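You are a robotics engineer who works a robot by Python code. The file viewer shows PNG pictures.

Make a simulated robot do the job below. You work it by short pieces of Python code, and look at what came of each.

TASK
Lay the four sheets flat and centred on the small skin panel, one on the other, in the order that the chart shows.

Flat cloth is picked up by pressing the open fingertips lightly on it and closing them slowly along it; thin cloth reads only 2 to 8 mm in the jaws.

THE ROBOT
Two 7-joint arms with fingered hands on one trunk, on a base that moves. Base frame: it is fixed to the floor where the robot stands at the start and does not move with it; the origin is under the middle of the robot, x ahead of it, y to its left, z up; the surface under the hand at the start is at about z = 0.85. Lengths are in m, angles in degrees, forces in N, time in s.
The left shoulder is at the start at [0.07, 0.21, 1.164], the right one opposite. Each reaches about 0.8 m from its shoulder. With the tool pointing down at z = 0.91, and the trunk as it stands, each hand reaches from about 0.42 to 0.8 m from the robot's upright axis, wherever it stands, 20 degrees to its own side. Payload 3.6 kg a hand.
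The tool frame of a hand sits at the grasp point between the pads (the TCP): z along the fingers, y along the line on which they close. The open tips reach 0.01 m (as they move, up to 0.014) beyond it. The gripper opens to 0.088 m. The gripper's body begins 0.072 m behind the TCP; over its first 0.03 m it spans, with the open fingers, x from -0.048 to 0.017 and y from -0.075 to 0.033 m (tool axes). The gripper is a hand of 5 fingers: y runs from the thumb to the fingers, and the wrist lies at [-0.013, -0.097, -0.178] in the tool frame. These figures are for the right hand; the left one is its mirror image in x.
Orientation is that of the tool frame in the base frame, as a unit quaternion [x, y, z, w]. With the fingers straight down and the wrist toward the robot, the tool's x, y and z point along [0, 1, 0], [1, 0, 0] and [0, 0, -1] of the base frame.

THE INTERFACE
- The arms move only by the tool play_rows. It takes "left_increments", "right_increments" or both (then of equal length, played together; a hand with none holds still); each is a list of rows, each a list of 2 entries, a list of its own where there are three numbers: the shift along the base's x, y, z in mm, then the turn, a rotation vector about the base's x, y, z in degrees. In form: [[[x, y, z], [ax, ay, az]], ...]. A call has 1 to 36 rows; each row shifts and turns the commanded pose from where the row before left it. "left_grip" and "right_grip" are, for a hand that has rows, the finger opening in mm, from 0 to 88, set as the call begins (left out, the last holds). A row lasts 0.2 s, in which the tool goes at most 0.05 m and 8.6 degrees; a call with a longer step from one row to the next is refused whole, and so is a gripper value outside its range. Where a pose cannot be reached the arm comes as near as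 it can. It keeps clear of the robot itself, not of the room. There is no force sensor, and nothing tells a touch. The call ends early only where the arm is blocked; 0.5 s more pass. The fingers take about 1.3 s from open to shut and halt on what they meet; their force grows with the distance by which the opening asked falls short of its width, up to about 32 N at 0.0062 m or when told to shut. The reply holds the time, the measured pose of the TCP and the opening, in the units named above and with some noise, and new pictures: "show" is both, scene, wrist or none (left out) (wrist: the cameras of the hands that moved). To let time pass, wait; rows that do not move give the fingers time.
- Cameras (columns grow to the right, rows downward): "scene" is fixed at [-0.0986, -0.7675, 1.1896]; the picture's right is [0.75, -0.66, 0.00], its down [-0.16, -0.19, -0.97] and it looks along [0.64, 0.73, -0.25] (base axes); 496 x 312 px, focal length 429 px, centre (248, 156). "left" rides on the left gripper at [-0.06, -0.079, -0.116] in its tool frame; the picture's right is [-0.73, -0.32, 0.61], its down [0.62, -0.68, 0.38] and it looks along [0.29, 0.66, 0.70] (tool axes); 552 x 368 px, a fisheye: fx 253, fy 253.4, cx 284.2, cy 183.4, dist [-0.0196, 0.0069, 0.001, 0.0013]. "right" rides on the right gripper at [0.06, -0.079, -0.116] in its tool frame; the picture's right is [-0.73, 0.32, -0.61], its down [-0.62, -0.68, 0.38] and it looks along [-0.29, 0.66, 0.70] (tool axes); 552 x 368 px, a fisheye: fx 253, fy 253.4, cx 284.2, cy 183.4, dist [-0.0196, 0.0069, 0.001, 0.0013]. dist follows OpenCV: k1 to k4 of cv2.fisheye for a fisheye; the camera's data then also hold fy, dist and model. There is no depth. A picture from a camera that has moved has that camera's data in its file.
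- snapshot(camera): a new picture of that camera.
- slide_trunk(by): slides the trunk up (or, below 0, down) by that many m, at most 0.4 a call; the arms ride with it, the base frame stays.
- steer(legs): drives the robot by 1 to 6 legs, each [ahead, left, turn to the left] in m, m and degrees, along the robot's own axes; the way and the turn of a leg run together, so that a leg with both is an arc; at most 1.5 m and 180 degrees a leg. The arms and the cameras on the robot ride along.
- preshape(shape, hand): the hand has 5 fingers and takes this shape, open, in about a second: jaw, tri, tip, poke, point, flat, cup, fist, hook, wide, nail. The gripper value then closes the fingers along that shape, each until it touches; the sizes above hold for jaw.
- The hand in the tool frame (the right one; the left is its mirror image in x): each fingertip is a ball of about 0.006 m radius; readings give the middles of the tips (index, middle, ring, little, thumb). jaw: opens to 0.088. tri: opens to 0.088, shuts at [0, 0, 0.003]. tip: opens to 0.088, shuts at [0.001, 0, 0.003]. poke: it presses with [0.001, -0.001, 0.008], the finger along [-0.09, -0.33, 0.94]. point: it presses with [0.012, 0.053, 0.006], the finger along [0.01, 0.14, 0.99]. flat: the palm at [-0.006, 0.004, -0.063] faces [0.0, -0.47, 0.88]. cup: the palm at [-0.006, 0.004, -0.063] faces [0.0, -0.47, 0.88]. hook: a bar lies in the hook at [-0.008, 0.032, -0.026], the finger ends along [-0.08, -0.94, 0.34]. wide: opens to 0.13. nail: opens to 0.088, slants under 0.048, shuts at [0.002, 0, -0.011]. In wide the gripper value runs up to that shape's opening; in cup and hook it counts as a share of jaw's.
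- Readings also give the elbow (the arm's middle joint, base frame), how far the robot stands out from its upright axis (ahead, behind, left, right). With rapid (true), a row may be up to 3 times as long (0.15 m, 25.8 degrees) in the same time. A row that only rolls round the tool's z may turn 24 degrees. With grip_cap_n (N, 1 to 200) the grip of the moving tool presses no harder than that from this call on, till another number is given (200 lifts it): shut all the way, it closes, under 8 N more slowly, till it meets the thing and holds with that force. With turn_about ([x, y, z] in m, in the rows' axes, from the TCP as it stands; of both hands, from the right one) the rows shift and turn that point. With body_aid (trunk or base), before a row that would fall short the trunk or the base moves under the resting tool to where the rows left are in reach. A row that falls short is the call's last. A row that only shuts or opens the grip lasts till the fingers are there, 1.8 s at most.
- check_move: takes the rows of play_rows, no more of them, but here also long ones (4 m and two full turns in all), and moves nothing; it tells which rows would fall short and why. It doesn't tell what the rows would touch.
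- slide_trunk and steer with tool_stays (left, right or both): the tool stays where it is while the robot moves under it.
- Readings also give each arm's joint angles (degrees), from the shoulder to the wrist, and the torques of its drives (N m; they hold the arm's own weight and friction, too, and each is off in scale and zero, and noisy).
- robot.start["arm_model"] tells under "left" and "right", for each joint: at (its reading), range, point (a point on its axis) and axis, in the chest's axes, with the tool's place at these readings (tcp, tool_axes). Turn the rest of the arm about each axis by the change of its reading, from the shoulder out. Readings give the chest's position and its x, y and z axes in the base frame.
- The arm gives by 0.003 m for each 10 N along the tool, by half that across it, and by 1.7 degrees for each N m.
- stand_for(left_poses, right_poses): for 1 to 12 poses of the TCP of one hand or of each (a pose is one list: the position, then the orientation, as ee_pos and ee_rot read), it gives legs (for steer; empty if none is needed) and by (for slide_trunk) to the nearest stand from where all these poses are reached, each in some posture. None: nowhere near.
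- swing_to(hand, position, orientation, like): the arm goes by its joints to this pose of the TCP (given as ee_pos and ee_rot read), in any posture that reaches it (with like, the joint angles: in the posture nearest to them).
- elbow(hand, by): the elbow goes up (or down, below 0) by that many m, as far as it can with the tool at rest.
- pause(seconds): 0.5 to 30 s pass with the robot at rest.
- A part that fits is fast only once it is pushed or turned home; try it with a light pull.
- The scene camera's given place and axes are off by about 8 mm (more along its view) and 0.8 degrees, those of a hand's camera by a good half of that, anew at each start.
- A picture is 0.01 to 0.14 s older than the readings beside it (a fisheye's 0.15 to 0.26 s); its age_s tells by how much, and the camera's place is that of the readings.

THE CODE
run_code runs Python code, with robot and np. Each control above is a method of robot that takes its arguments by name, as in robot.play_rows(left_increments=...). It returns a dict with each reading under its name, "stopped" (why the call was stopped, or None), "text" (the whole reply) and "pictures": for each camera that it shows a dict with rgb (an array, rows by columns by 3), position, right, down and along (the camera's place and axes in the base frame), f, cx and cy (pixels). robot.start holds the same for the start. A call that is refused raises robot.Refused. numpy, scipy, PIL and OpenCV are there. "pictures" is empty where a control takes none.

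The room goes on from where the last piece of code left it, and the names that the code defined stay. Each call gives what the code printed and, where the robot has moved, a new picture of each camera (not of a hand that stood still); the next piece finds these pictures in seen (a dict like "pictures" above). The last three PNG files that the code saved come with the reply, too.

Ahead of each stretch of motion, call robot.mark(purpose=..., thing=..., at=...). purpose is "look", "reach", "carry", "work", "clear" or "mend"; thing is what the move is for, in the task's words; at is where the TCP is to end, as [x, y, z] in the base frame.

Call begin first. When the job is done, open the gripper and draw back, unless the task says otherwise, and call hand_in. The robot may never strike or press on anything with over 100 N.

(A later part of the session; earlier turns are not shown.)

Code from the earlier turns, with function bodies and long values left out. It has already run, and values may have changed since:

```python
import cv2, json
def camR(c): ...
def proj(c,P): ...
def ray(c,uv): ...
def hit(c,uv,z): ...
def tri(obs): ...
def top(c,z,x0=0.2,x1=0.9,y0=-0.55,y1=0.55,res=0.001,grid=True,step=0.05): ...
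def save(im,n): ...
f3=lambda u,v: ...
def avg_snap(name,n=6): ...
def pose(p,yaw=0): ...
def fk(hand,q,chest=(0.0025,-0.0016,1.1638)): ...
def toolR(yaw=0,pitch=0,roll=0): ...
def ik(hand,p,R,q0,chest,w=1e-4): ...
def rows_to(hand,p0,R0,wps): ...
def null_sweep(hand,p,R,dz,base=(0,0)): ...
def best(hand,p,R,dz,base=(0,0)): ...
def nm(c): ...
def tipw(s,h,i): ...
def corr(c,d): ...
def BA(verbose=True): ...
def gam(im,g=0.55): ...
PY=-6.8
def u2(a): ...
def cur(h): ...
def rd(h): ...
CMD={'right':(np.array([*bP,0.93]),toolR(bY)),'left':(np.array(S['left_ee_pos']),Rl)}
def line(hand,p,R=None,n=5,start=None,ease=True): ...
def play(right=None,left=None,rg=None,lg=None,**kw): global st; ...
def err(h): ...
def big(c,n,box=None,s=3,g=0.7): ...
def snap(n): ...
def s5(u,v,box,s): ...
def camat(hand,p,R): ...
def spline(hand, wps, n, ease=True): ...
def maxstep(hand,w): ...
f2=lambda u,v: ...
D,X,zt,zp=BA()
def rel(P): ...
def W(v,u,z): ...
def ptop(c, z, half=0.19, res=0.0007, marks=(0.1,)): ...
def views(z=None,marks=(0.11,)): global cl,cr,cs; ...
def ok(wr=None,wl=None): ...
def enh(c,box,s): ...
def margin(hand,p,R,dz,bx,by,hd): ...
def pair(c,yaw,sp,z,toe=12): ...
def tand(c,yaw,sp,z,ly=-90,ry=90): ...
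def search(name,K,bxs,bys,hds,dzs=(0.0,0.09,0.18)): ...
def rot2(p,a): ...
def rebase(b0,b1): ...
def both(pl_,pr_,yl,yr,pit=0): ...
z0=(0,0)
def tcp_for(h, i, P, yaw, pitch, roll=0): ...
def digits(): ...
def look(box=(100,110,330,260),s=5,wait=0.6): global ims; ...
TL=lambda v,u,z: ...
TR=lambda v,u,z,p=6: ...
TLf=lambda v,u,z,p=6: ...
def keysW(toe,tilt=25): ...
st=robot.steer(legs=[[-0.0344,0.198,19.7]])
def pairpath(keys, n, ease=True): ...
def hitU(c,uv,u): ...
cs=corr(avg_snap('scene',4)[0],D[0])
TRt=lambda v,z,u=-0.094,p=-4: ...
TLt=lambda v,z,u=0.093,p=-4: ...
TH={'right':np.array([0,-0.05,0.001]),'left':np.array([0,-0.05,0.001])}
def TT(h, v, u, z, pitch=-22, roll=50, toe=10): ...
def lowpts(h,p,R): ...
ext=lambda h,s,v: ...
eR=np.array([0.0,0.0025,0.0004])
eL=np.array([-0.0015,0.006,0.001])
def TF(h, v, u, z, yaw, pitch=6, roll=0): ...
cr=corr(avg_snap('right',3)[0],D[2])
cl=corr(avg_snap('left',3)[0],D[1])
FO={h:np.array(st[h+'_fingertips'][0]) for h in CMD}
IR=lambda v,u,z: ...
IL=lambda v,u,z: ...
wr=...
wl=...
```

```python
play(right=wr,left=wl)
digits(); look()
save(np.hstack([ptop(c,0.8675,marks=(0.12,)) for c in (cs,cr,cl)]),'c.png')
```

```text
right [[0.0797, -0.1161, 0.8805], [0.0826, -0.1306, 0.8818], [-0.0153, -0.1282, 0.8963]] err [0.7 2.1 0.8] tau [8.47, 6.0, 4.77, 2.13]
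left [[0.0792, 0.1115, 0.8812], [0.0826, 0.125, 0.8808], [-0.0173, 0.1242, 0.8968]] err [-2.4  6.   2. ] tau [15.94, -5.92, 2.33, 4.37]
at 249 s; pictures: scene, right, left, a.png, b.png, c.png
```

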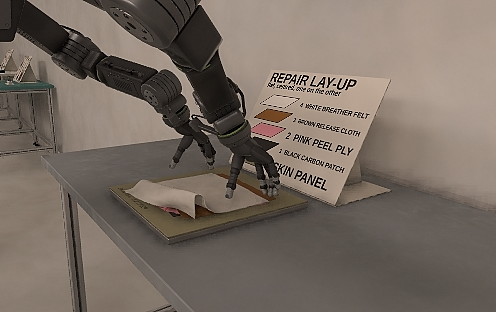

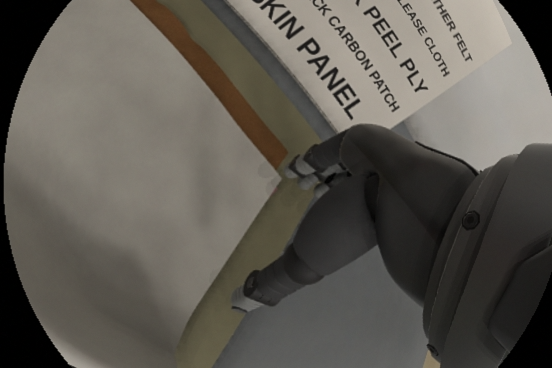

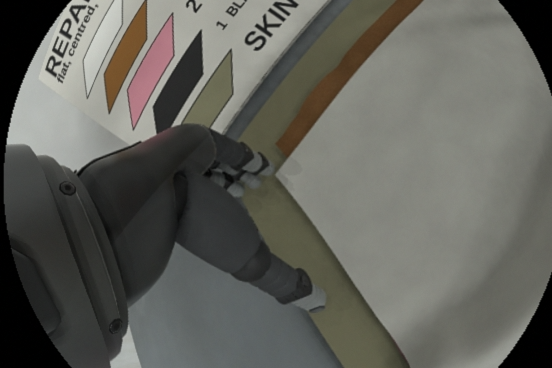

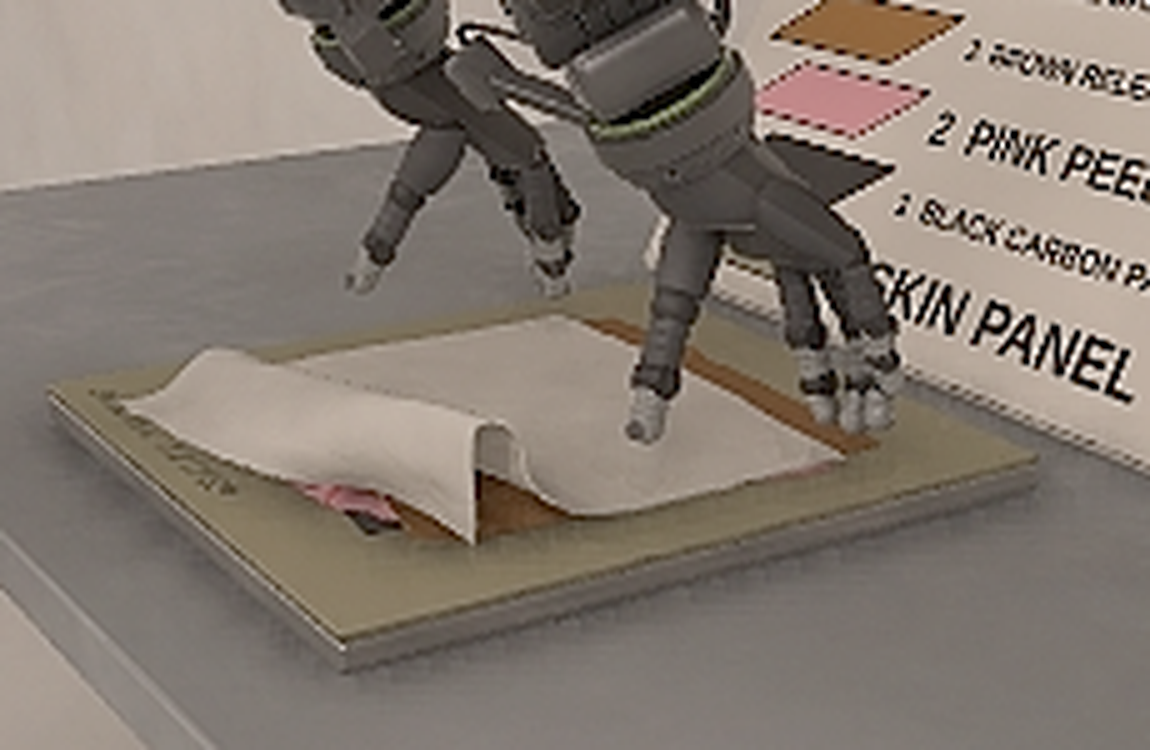

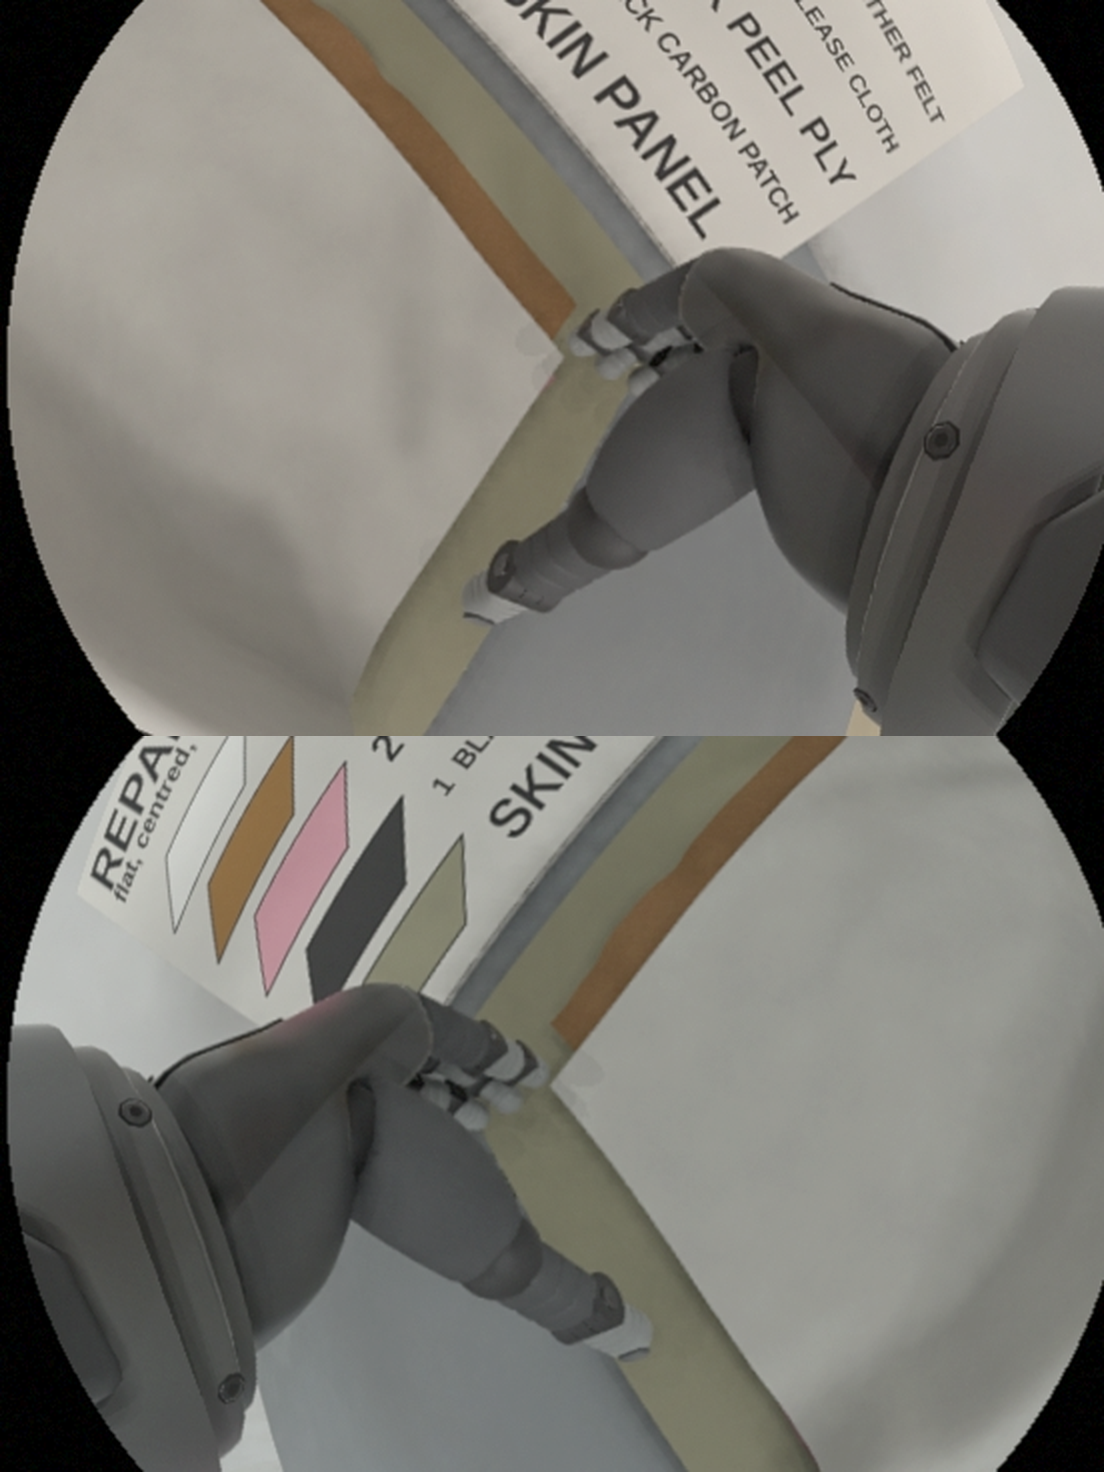

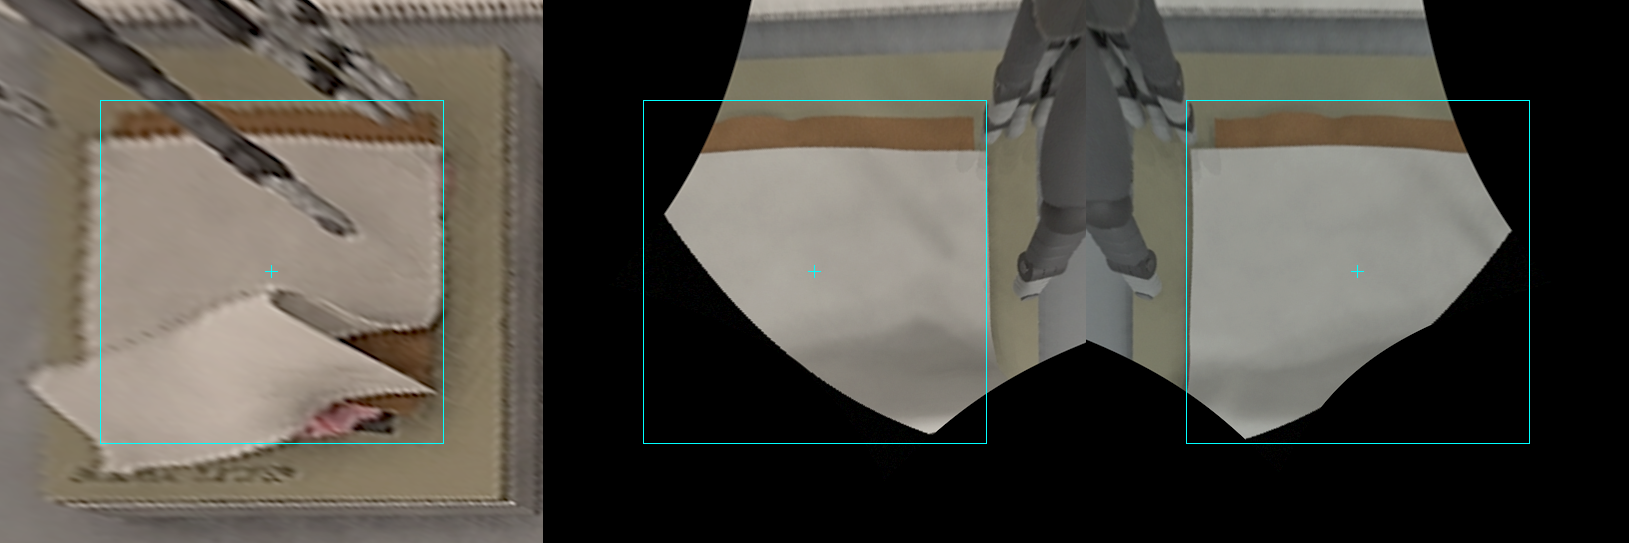

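```python
B=(100,110)
P,r=tri([(cs,s5(847,457,B,5)),(cr,s5(563,353,z0,2))]); print('FR',rel(P),r,rel(hit(cr,s5(563,353,z0,2),0.868)))
P,r=tri([(cs,s5(556,314,B,5)),(cl,s5(551,348,z0,2))]); print('FL',rel(P),r,rel(hit(cl,s5(551,348,z0,2),0.868)))
print('brown FR',rel(hit(cr,s5(576,304,z0,2),0.8665)),'brown FL',rel(hit(cl,s5(551,288,z0,2),0.868)))
print('left end',[rel(hitU(cs,s5(*uv,B,5),0.116))[[0,2]].tolist() for uv in [(113,404),(160,390),(185,365),(210,349),(245,350),(280,362)]])
print('right end',[rel(hitU(cs,s5(*uv,B,5),-0.12))[[0,2]].tolist() for uv in [(474,545),(475,480),(478,425),(510,428),(527,480),(570,512)]])
outs=[]
for c,h,box,s in((cr,'right',(240,140,340,220),-1),(cl,'left',(225,135,325,215),1)):
    im=enh(c,box,8).copy(); T=tipw(st,h,0)
    for P,col in((T,(0,0,255)),(np.r_[T[:2],0.868],(255,0,0)),(np.array(W(0.074,s*0.112,0.868)),(0,255,0))):
        uv=proj(c,P); q=((uv-box[:2]+0.5)*8).astype(int); cv2.circle(im,tuple(map(int,q)),5,col,-1)
    outs.append(im)
save(np.hstack(outs),'a.png')
```

```text
FR [ 0.0866 -0.1195  0.8675] [array([-0.4,  0.4]), array([ 1.1, -0.5])] [ 0.085  -0.1188  0.868 ]
FL [0.0817 0.1141 0.8723] [array([-0.1,  0.1]), array([-0.2, -0.3])] [0.0852 0.1159 0.868 ]
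brown FR [ 0.1092 -0.111   0.8665] brown FL [0.1061 0.0999 0.868 ]
left end [[-0.1434, 0.8675], [-0.1218, 0.87], [-0.1095, 0.8796], [-0.0974, 0.8851], [-0.0809, 0.8817], [-0.0642, 0.8729]]
right end [[-0.0869, 0.8698], [-0.0858, 0.8953], [-0.0839, 0.9164], [-0.0707, 0.9126], [-0.064, 0.8906], [-0.0457, 0.8737]]
at 249 s; pictures: a.png
```

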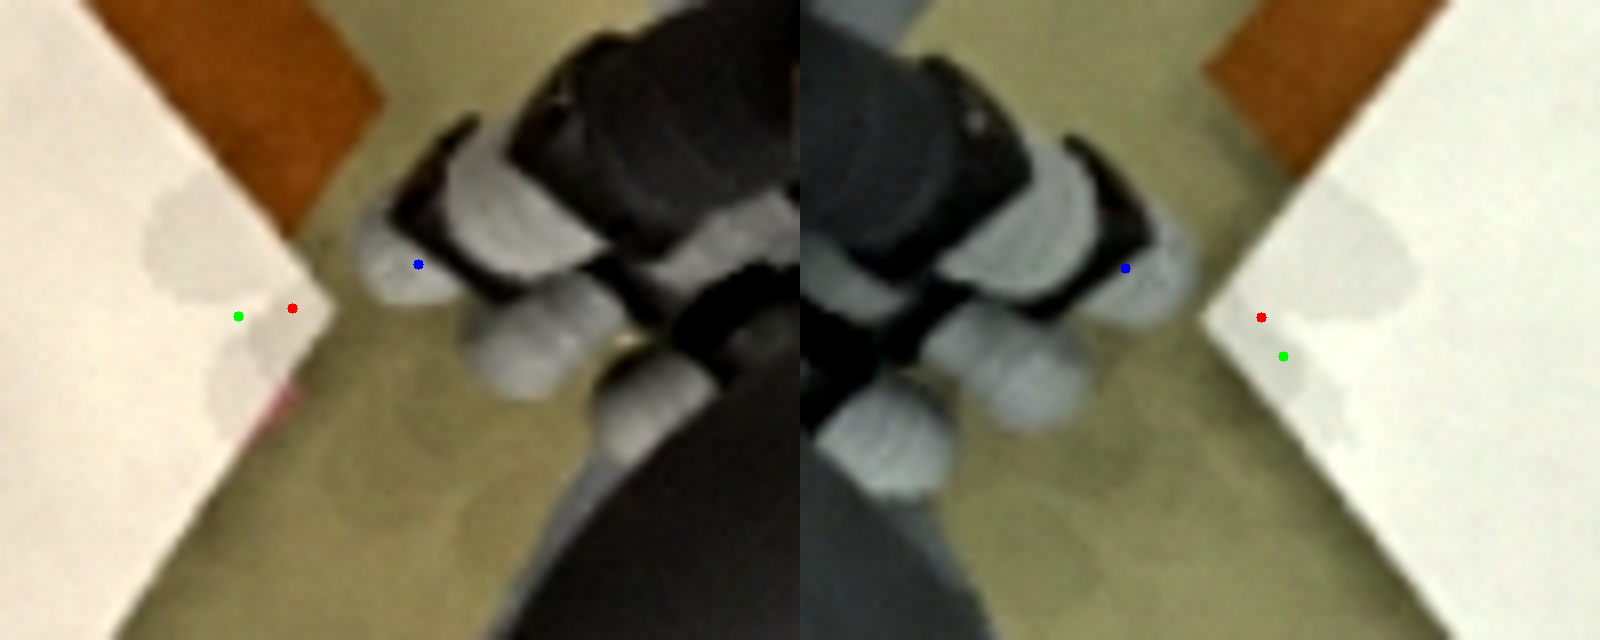

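```python
eR=np.array([0.0005,0.002,0.0006]); eL=np.array([-0.0022,0.006,0.0015])
IR=lambda v,u,z:TF('right',v,u,z,PY+4,8,-8)
IL=lambda v,u,z:TF('left',v,u,z,PY-6,8,11)
wr=spline('right',[IR(0.077,-0.1135,0.873),IR(0.077,-0.1135,0.8662)],4)
wl=spline('left',[IL(0.073,0.108,0.873),IL(0.073,0.108,0.8652)],4)
play(right=wr,left=wl); digits()
wr=spline('right',[IR(0.096,-0.1135,0.866)],5)
wl=spline('left',[IL(0.092,0.1085,0.8652)],5)
play(right=wr,left=wl); digits(); look()
save(np.hstack([ptop(c,0.8675,marks=(0.12,)) for c in (cs,cr,cl)]),'c.png')
```

```text
right [[0.0774, -0.1125, 0.8669], [0.0804, -0.1269, 0.8684], [-0.0176, -0.1252, 0.8825]] err [1.  2.4 1.1] tau [6.56, 6.08, 3.89, 1.13]
left [[0.0754, 0.1092, 0.8665], [0.0765, 0.123, 0.8667], [-0.0235, 0.1224, 0.8815]] err [-2.2  7.   2. ] tau [13.01, -3.91, 1.87, 3.47]
right [[0.0984, -0.1112, 0.8661], [0.0983, -0.1258, 0.8675], [0.0004, -0.1241, 0.8816]] err [0.1 3.7 0.4] tau [8.32, 5.35, 4.18, 1.32]
left [[0.091, 0.1092, 0.8677], [0.0933, 0.1232, 0.868], [-0.0067, 0.1227, 0.8826]] err [-4.4  7.1  3.2] tau [14.54, -5.52, 1.89, 3.57]
at 253 s; pictures: scene, right, left, a.png, b.png, c.png
```

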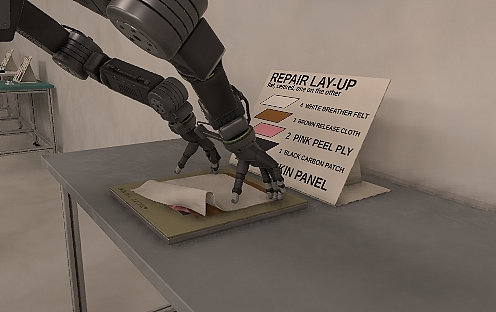

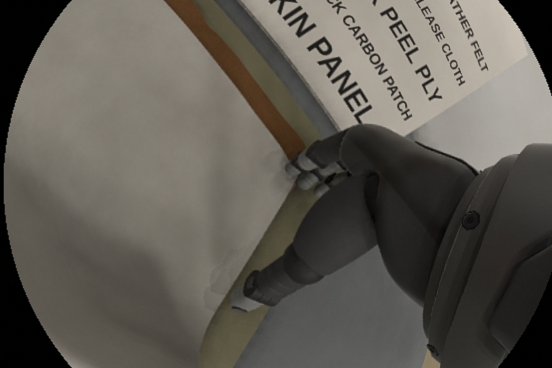

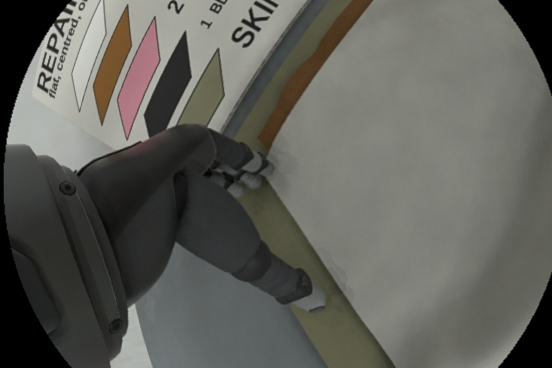

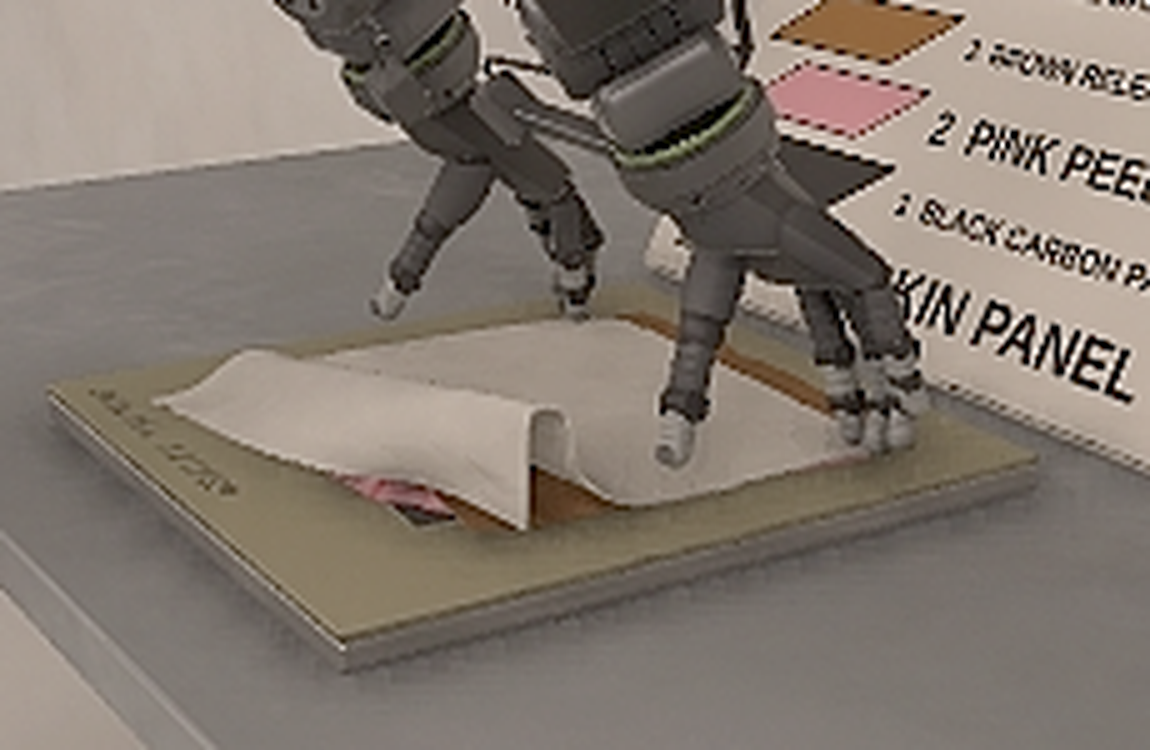

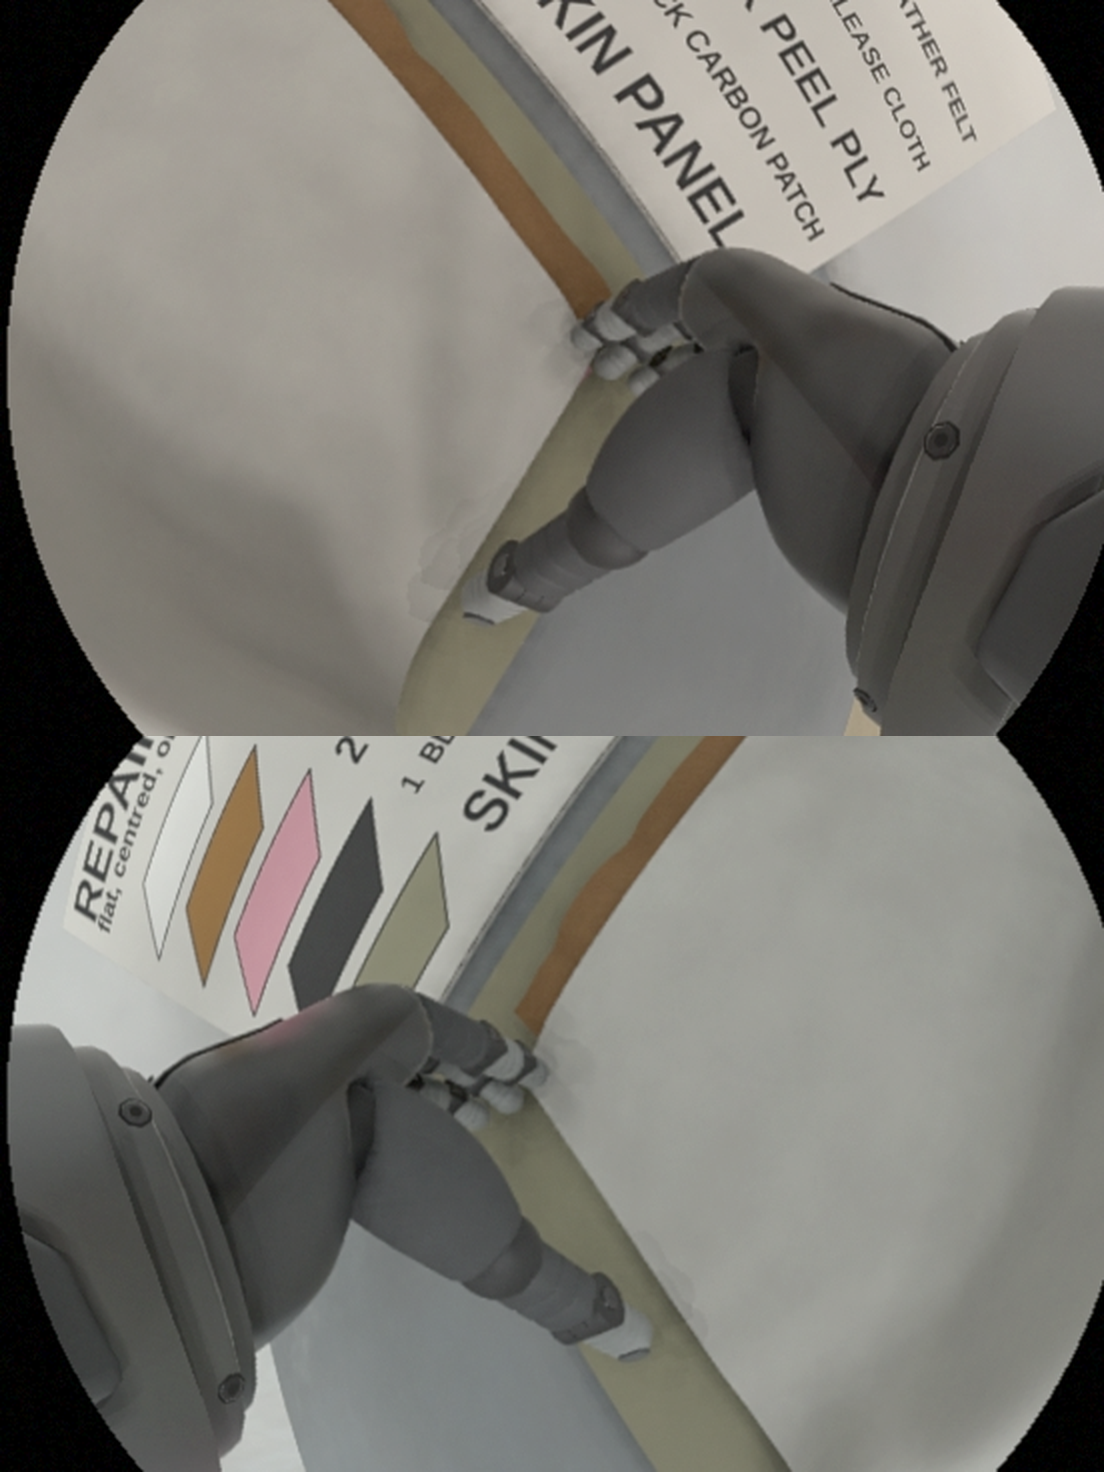

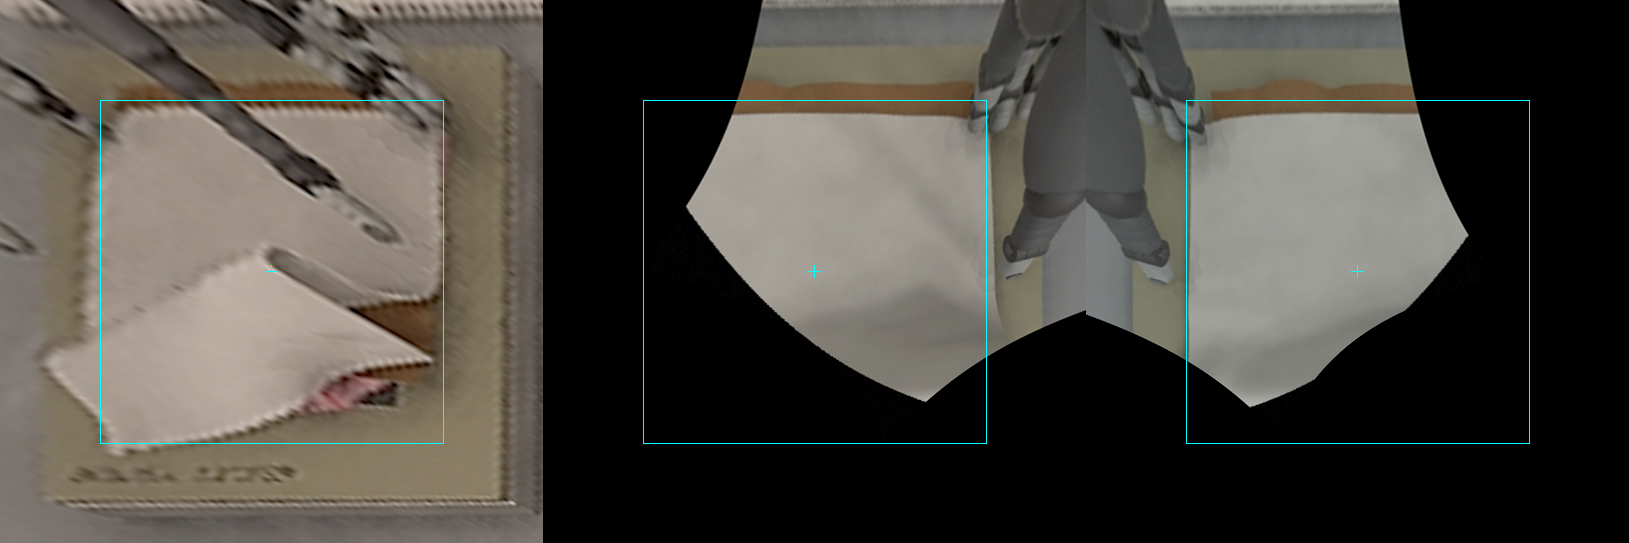

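```python
B=(100,110)
for n,uv,z in [('black NR',(411,524),0.867),('brown NR',(472,534),0.867),('felt NR',(527,529),0.869),('felt NL',(153,401),0.867),('pink E',(370,503),0.872),('felt edge a',(440,492),0.874),('felt edge b',(400,477),0.877),('felt edge c',(340,478),0.870),('felt edge d',(270,457),0.868)]:
    print(n,rel(hit(cs,s5(*uv,B,5),z)))
def KK(h,*a): 
    k=TF(h,*a); return (h,k[0],toolR(*k[1:]))
for yl in (-45,-60,-75):
    K=[KK('right',-0.083,-0.055,0.868,-2),KK('right',-0.12,-0.08,0.868,0),KK('left',0.04,-0.035,0.868,yl,8),KK('left',0.08,-0.035,0.868,yl,8),KK('left',0.0,0.01,0.868,yl,8),KK('left',-0.08,0.09,0.868,yl,8)]
    print(yl,[round(margin(h,p,R,0.18,0,0.199,-0.8)[0]) for h,p,R in K])
    search('yl %d'%yl,K,(-0.04,0),(0.0,0.05,0.1,0.15,0.2),(-20,-10,0),dzs=(0.18,))
big(cs,'a.png',box=(150,175,230,225),s=14)
```

```text
black NR [-0.0944 -0.0824  0.867 ]
brown NR [-0.0796 -0.1042  0.867 ]
felt NR [-0.0622 -0.1157  0.869 ]
felt NL [-0.1267  0.1117  0.867 ]
pink E [-0.1035 -0.0655  0.872 ]
felt edge a [-0.078  -0.0747  0.874 ]
felt edge b [-0.0872 -0.0585  0.877 ]
felt edge c [-0.0999 -0.0296  0.87  ]
felt edge d [-0.112   0.0135  0.868 ]
-45 [17, 15, 5, -4, 18, 25]
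yl -45
   (23.8, -0.04, 0.15, -20, 0.18, [24, 25, 36, 37, 31, 24])
   (23.5, -0.04, 0.2, -20, 0.18, [31, 27, 30, 27, 33, 24])
   (19.8, -0.04, 0.15, -10, 0.18, [22, 20, 26, 22, 33, 27])
   (19.1, -0.04, 0.1, -20, 0.18, [19, 19, 34, 39, 32, 24])
   (18.8, 0, 0.15, -20, 0.18, [21, 20, 32, 36, 27, 19])
  .18 (23.8, -0.04, 0.15, -20, 0.18, [24, 25, 36, 37, 31, 24])
  .18 (23.5, -0.04, 0.2, -20, 0.18, [31, 27, 30, 27, 33, 24])
  .18 (19.8, -0.04, 0.15, -10, 0.18, [22, 20, 26, 22, 33, 27])
-60 [17, 15, 6, -99, 20, 32]
yl -60
   (27.1, -0.04, 0.2, -20, 0.18, [31, 27, 32, 28, 39, 32])
   (24.2, -0.04, 0.15, -20, 0.18, [24, 25, 41, 38, 39, 31])
   (21.8, 0, 0.2, -20, 0.18, [26, 22, 33, 31, 36, 28])
   (19.8, -0.04, 0.15, -10, 0.18, [22, 20, 27, 22, 38, 36])
   (19.5, 0, 0.15, -20, 0.18, [21, 20, 39, 40, 34, 25])
  .18 (27.1, -0.04, 0.2, -20, 0.18, [31, 27, 32, 28, 39, 32])
  .18 (24.2, -0.04, 0.15, -20, 0.18, [24, 25, 41, 38, 39, 31])
  .18 (21.8, 0, 0.2, -20, 0.18, [26, 22, 33, 31, 36, 28])
-75 [17, 15, 3, -99, 20, 36]
yl -75
   (24.2, -0.04, 0.15, -20, 0.18, [24, 25, 41, 37, 43, 34])
   (21.8, 0, 0.2, -20, 0.18, [26, 22, 34, 30, 40, 34])
   (21.2, -0.04, 0.2, -20, 0.18, [31, 27, 31, 21, 42, 40])
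   (19.5, 0, 0.15, -20, 0.18, [21, 20, 42, 41, 41, 29])
   (19.1, -0.04, 0.1, -20, 0.18, [19, 19, 46, 45, 44, 31])
  .18 (24.2, -0.04, 0.15, -20, 0.18, [24, 25, 41, 37, 43, 34])
  .18 (21.8, 0, 0.2, -20, 0.18, [26, 22, 34, 30, 40, 34])
  .18 (21.2, -0.04, 0.2, -20, 0.18, [31, 27, 31, 21, 42, 40])
at 253 s; pictures: a.png
```

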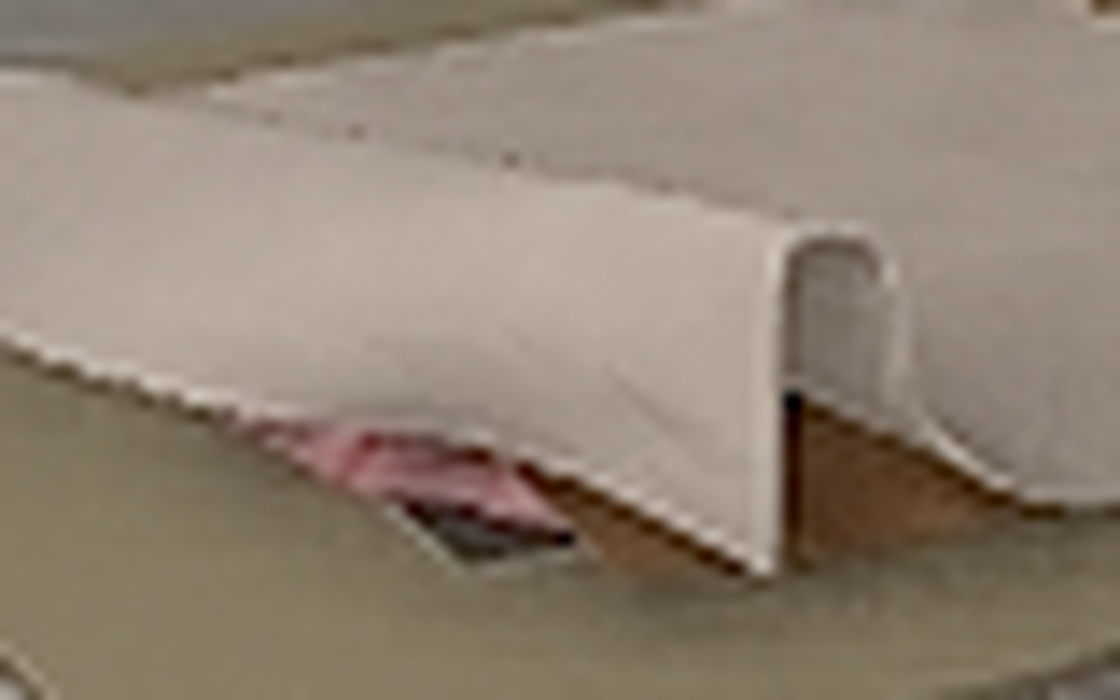

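```python
robot.mark(purpose='mend',thing='white breather felt',at=[float(x) for x in TF('left',0.06,-0.06,0.868,-60,8)[0]])
wr=spline('right',[IR(0.096,-0.1135,0.88),IR(0.085,-0.1135,0.925)],5)
wl=spline('left',[IL(0.092,0.1085,0.88),IL(0.085,0.1085,0.925)],5)
if ok(wr,wl): play(right=wr,left=wl)
digits()
b0=st['robot x, y, heading']; e0={h:cur(h)[0]-CMD[h][0] for h in CMD}
st=robot.steer(legs=[[0.004,-0.025,-17]])
b1=st['robot x, y, heading']; print(b0,b1,st['stopped'])
rebase(b0,b1); digits(); look(wait=1.0)
save(np.hstack([ptop(c,0.8675,marks=(0.12,)) for c in (cs,cr,cl)]),'c.png')
```

```text
every row is in reach
right [[0.0883, -0.1124, 0.9254], [0.0883, -0.127, 0.9268], [-0.0096, -0.1251, 0.9411]] err [0.9 2.5 0.8] tau [8.59, 6.75, 5.01, 2.18]
left [[0.0849, 0.1086, 0.9263], [0.0872, 0.1226, 0.9266], [-0.0129, 0.1221, 0.9414]] err [-3.7  6.4  2.1] tau [16.75, -4.75, 2.89, 3.97]
[-0.0001, 0.1989, -0.8] [-0.0018, 0.1676, -17.8] None
right [[-0.0145, -0.2811, 0.926], [-0.0188, -0.295, 0.9275], [-0.1119, -0.2646, 0.9419]] err [4.9 8.5 1.5] tau [7.78, 6.83, 4.78, 1.54]
left [[0.0476, -0.0709, 0.9244], [0.054, -0.0582, 0.9246], [-0.0418, -0.0293, 0.9395]] err [ 2.2 11.3  0.2] tau [15.48, -5.19, 2.96, 3.56]
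at 257 s; pictures: scene, right, left, a.png, b.png, c.png
```

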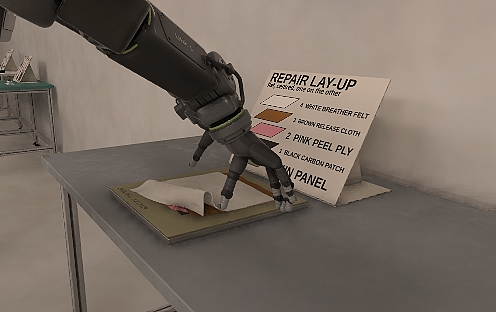

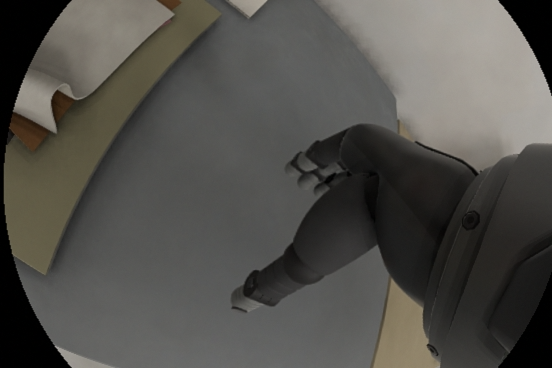

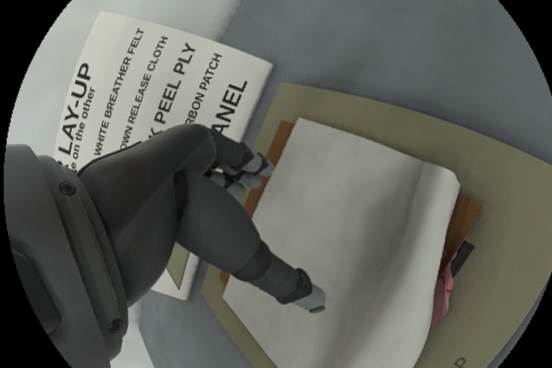

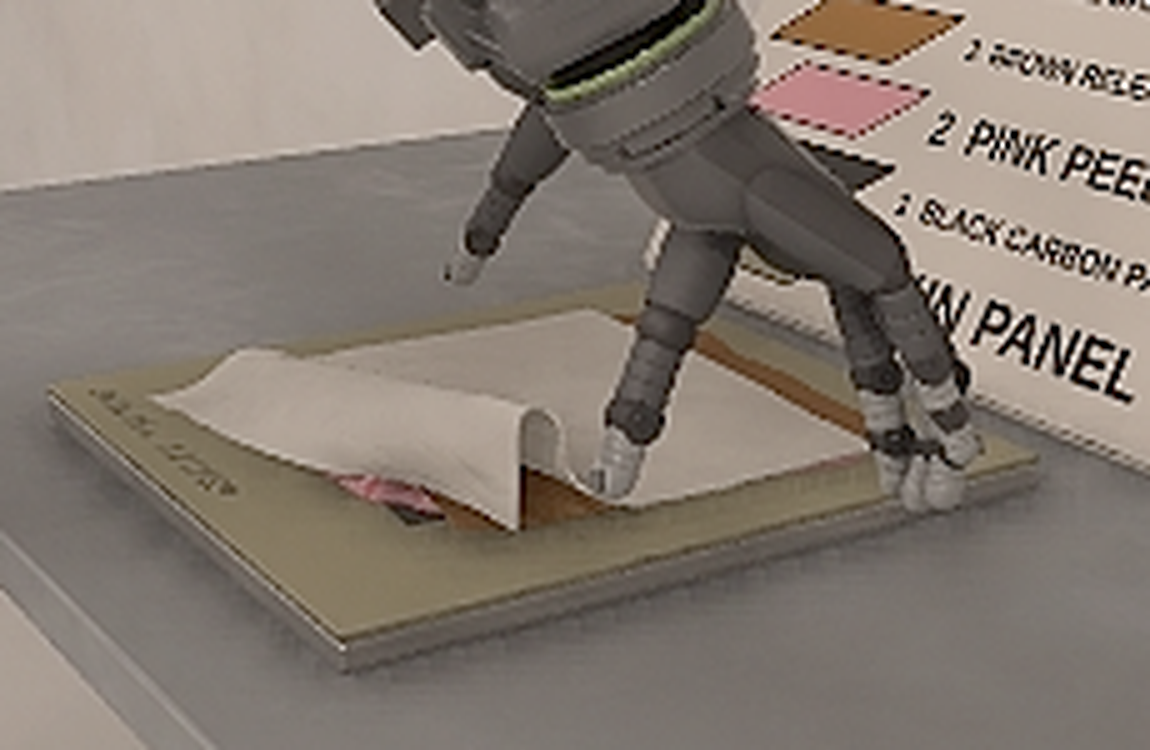

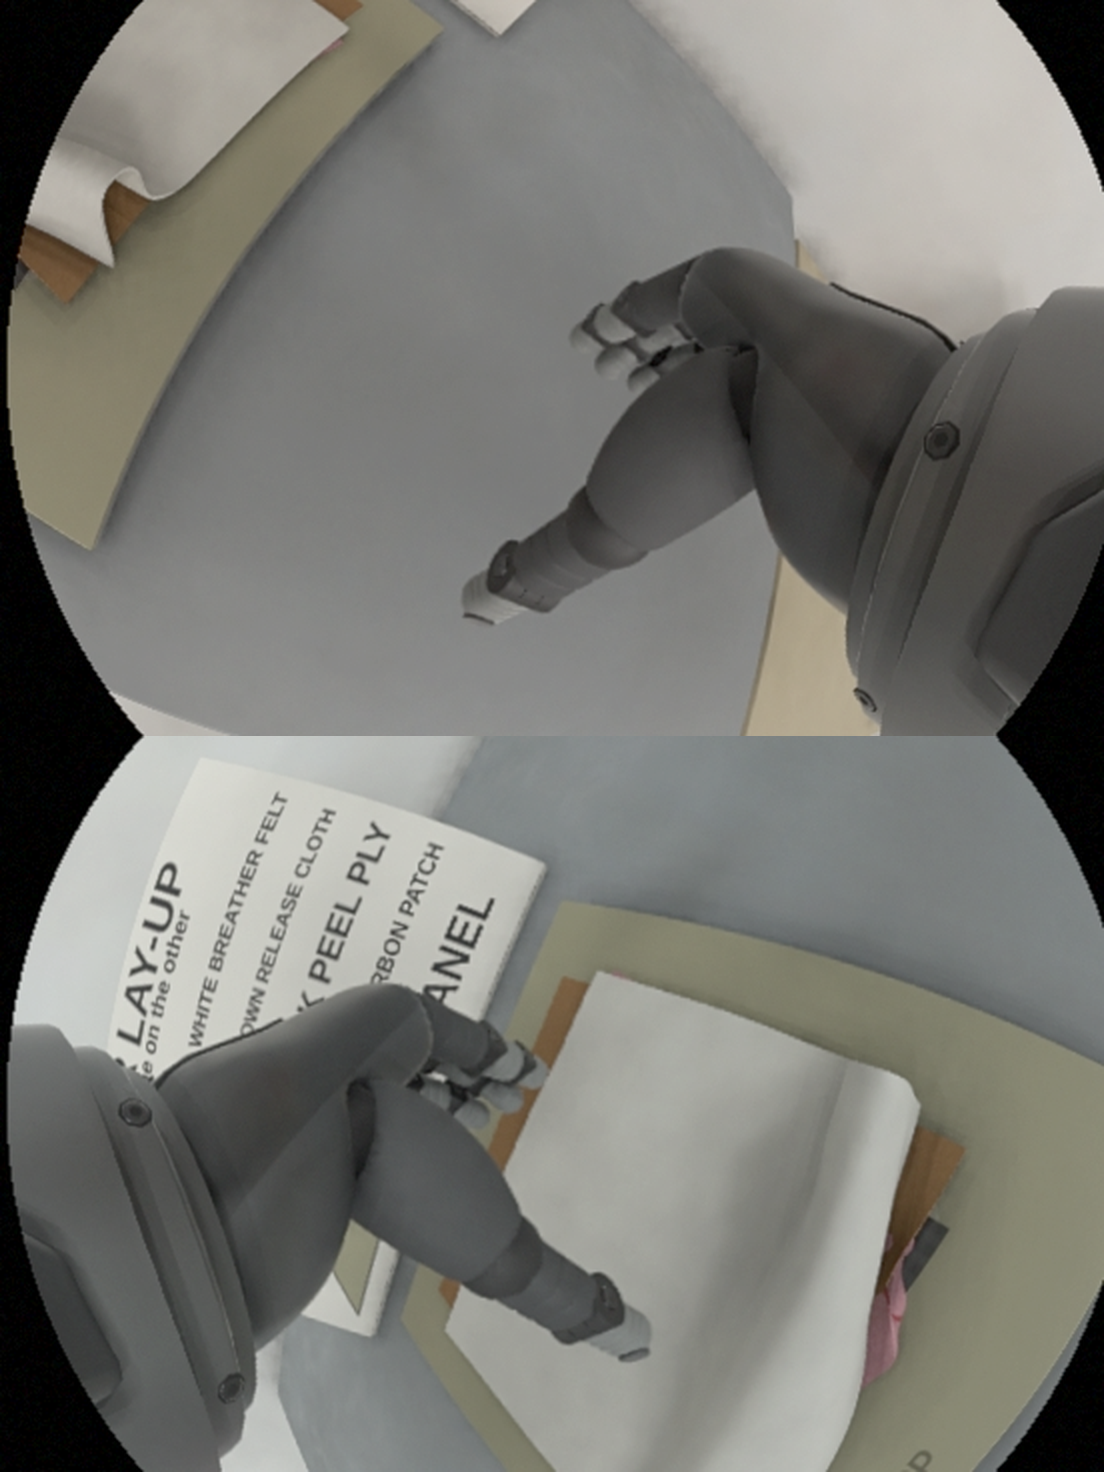

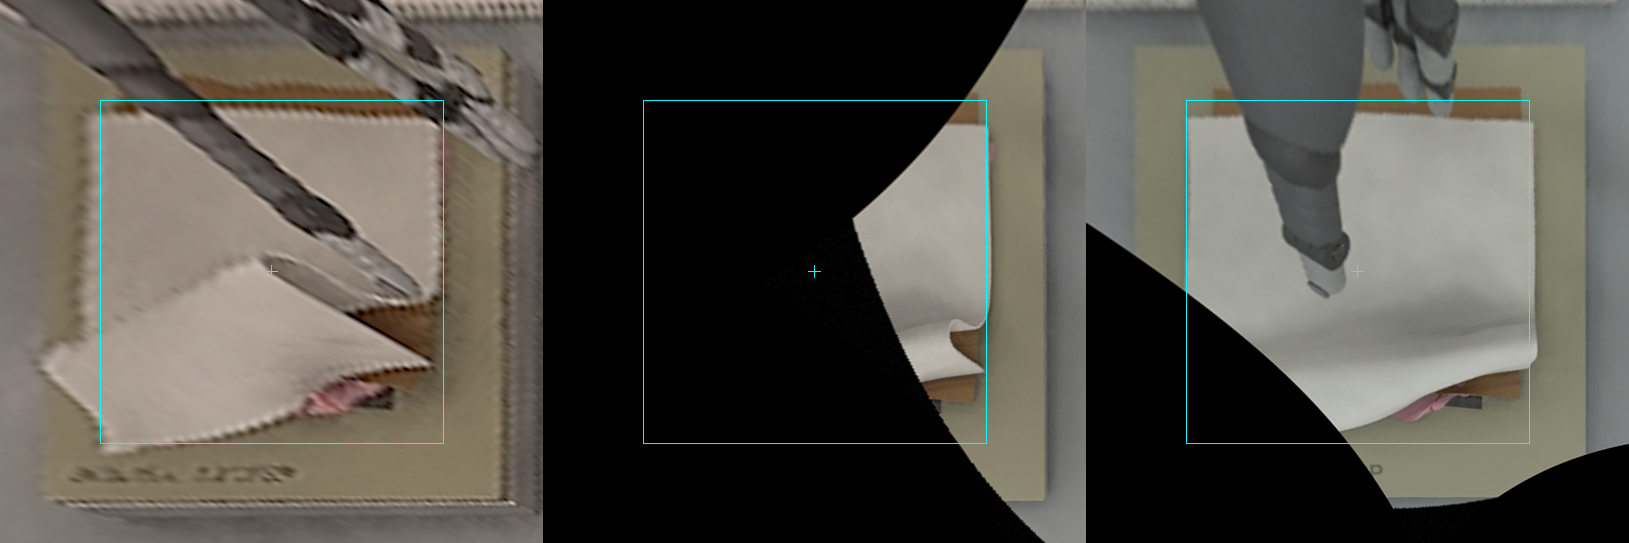

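```python
eR=np.array([0.002,0.004,0.001]); eL=np.array([0.0,0.008,0.001])
LF=lambda v,u,z,yaw=-40:TF('left',v,u,z,yaw,9,2)
wr=spline('right',[TT('right',-0.085,-0.21,0.915,-8,22,-2),TT('right',-0.06,-0.162,0.895,-20,45,6),TT('right',-0.057,-0.143,0.886,-22,52,8)],12)
wl=spline('left',[LF(0.074,-0.056,0.905,-37),LF(0.082,-0.054,0.882)],12)
print(maxstep('right',wr),maxstep('left',wl),[min(v[2] for v in lowpts('right',*a).values()) for a in wr])
P2=lambda k:(k[0],toolR(*k[1:]))
good=ok(wr+[P2(TT('right',-0.057,-0.088,0.873,-22,52,8)),P2(TT('right',-0.11,-0.095,0.882,-22,52,8))],wl+[P2(LF(0.082,-0.054,0.868)),P2(LF(0.115,-0.054,0.868))])
if good:
    play(right=wr,left=wl); digits(); look(box=(90,100,330,260))
```

```text
(np.float64(17.1), np.float64(8.3)) (np.float64(7.1), np.float64(1.8)) [0.931, 0.93, 0.93, 0.927, 0.923, 0.92, 0.918, 0.917, 0.913, 0.901, 0.89, 0.882]
every row is in reach
right [[0.0343, -0.1206, 0.9206], [0.0387, -0.1284, 0.9091], [-0.0552, -0.138, 0.8793]] err [4.1 8.6 0.8] tau [9.63, 4.52, 3.77, 0.56]
left [[0.0849, -0.0517, 0.883], [0.093, -0.0402, 0.8811], [0.0043, 0.0049, 0.8993]] err [ 1.9 10.7  1.3] tau [17.92, -3.64, 2.99, 3.5]
at 263 s; pictures: scene, right, left, a.png, b.png, c.png
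```

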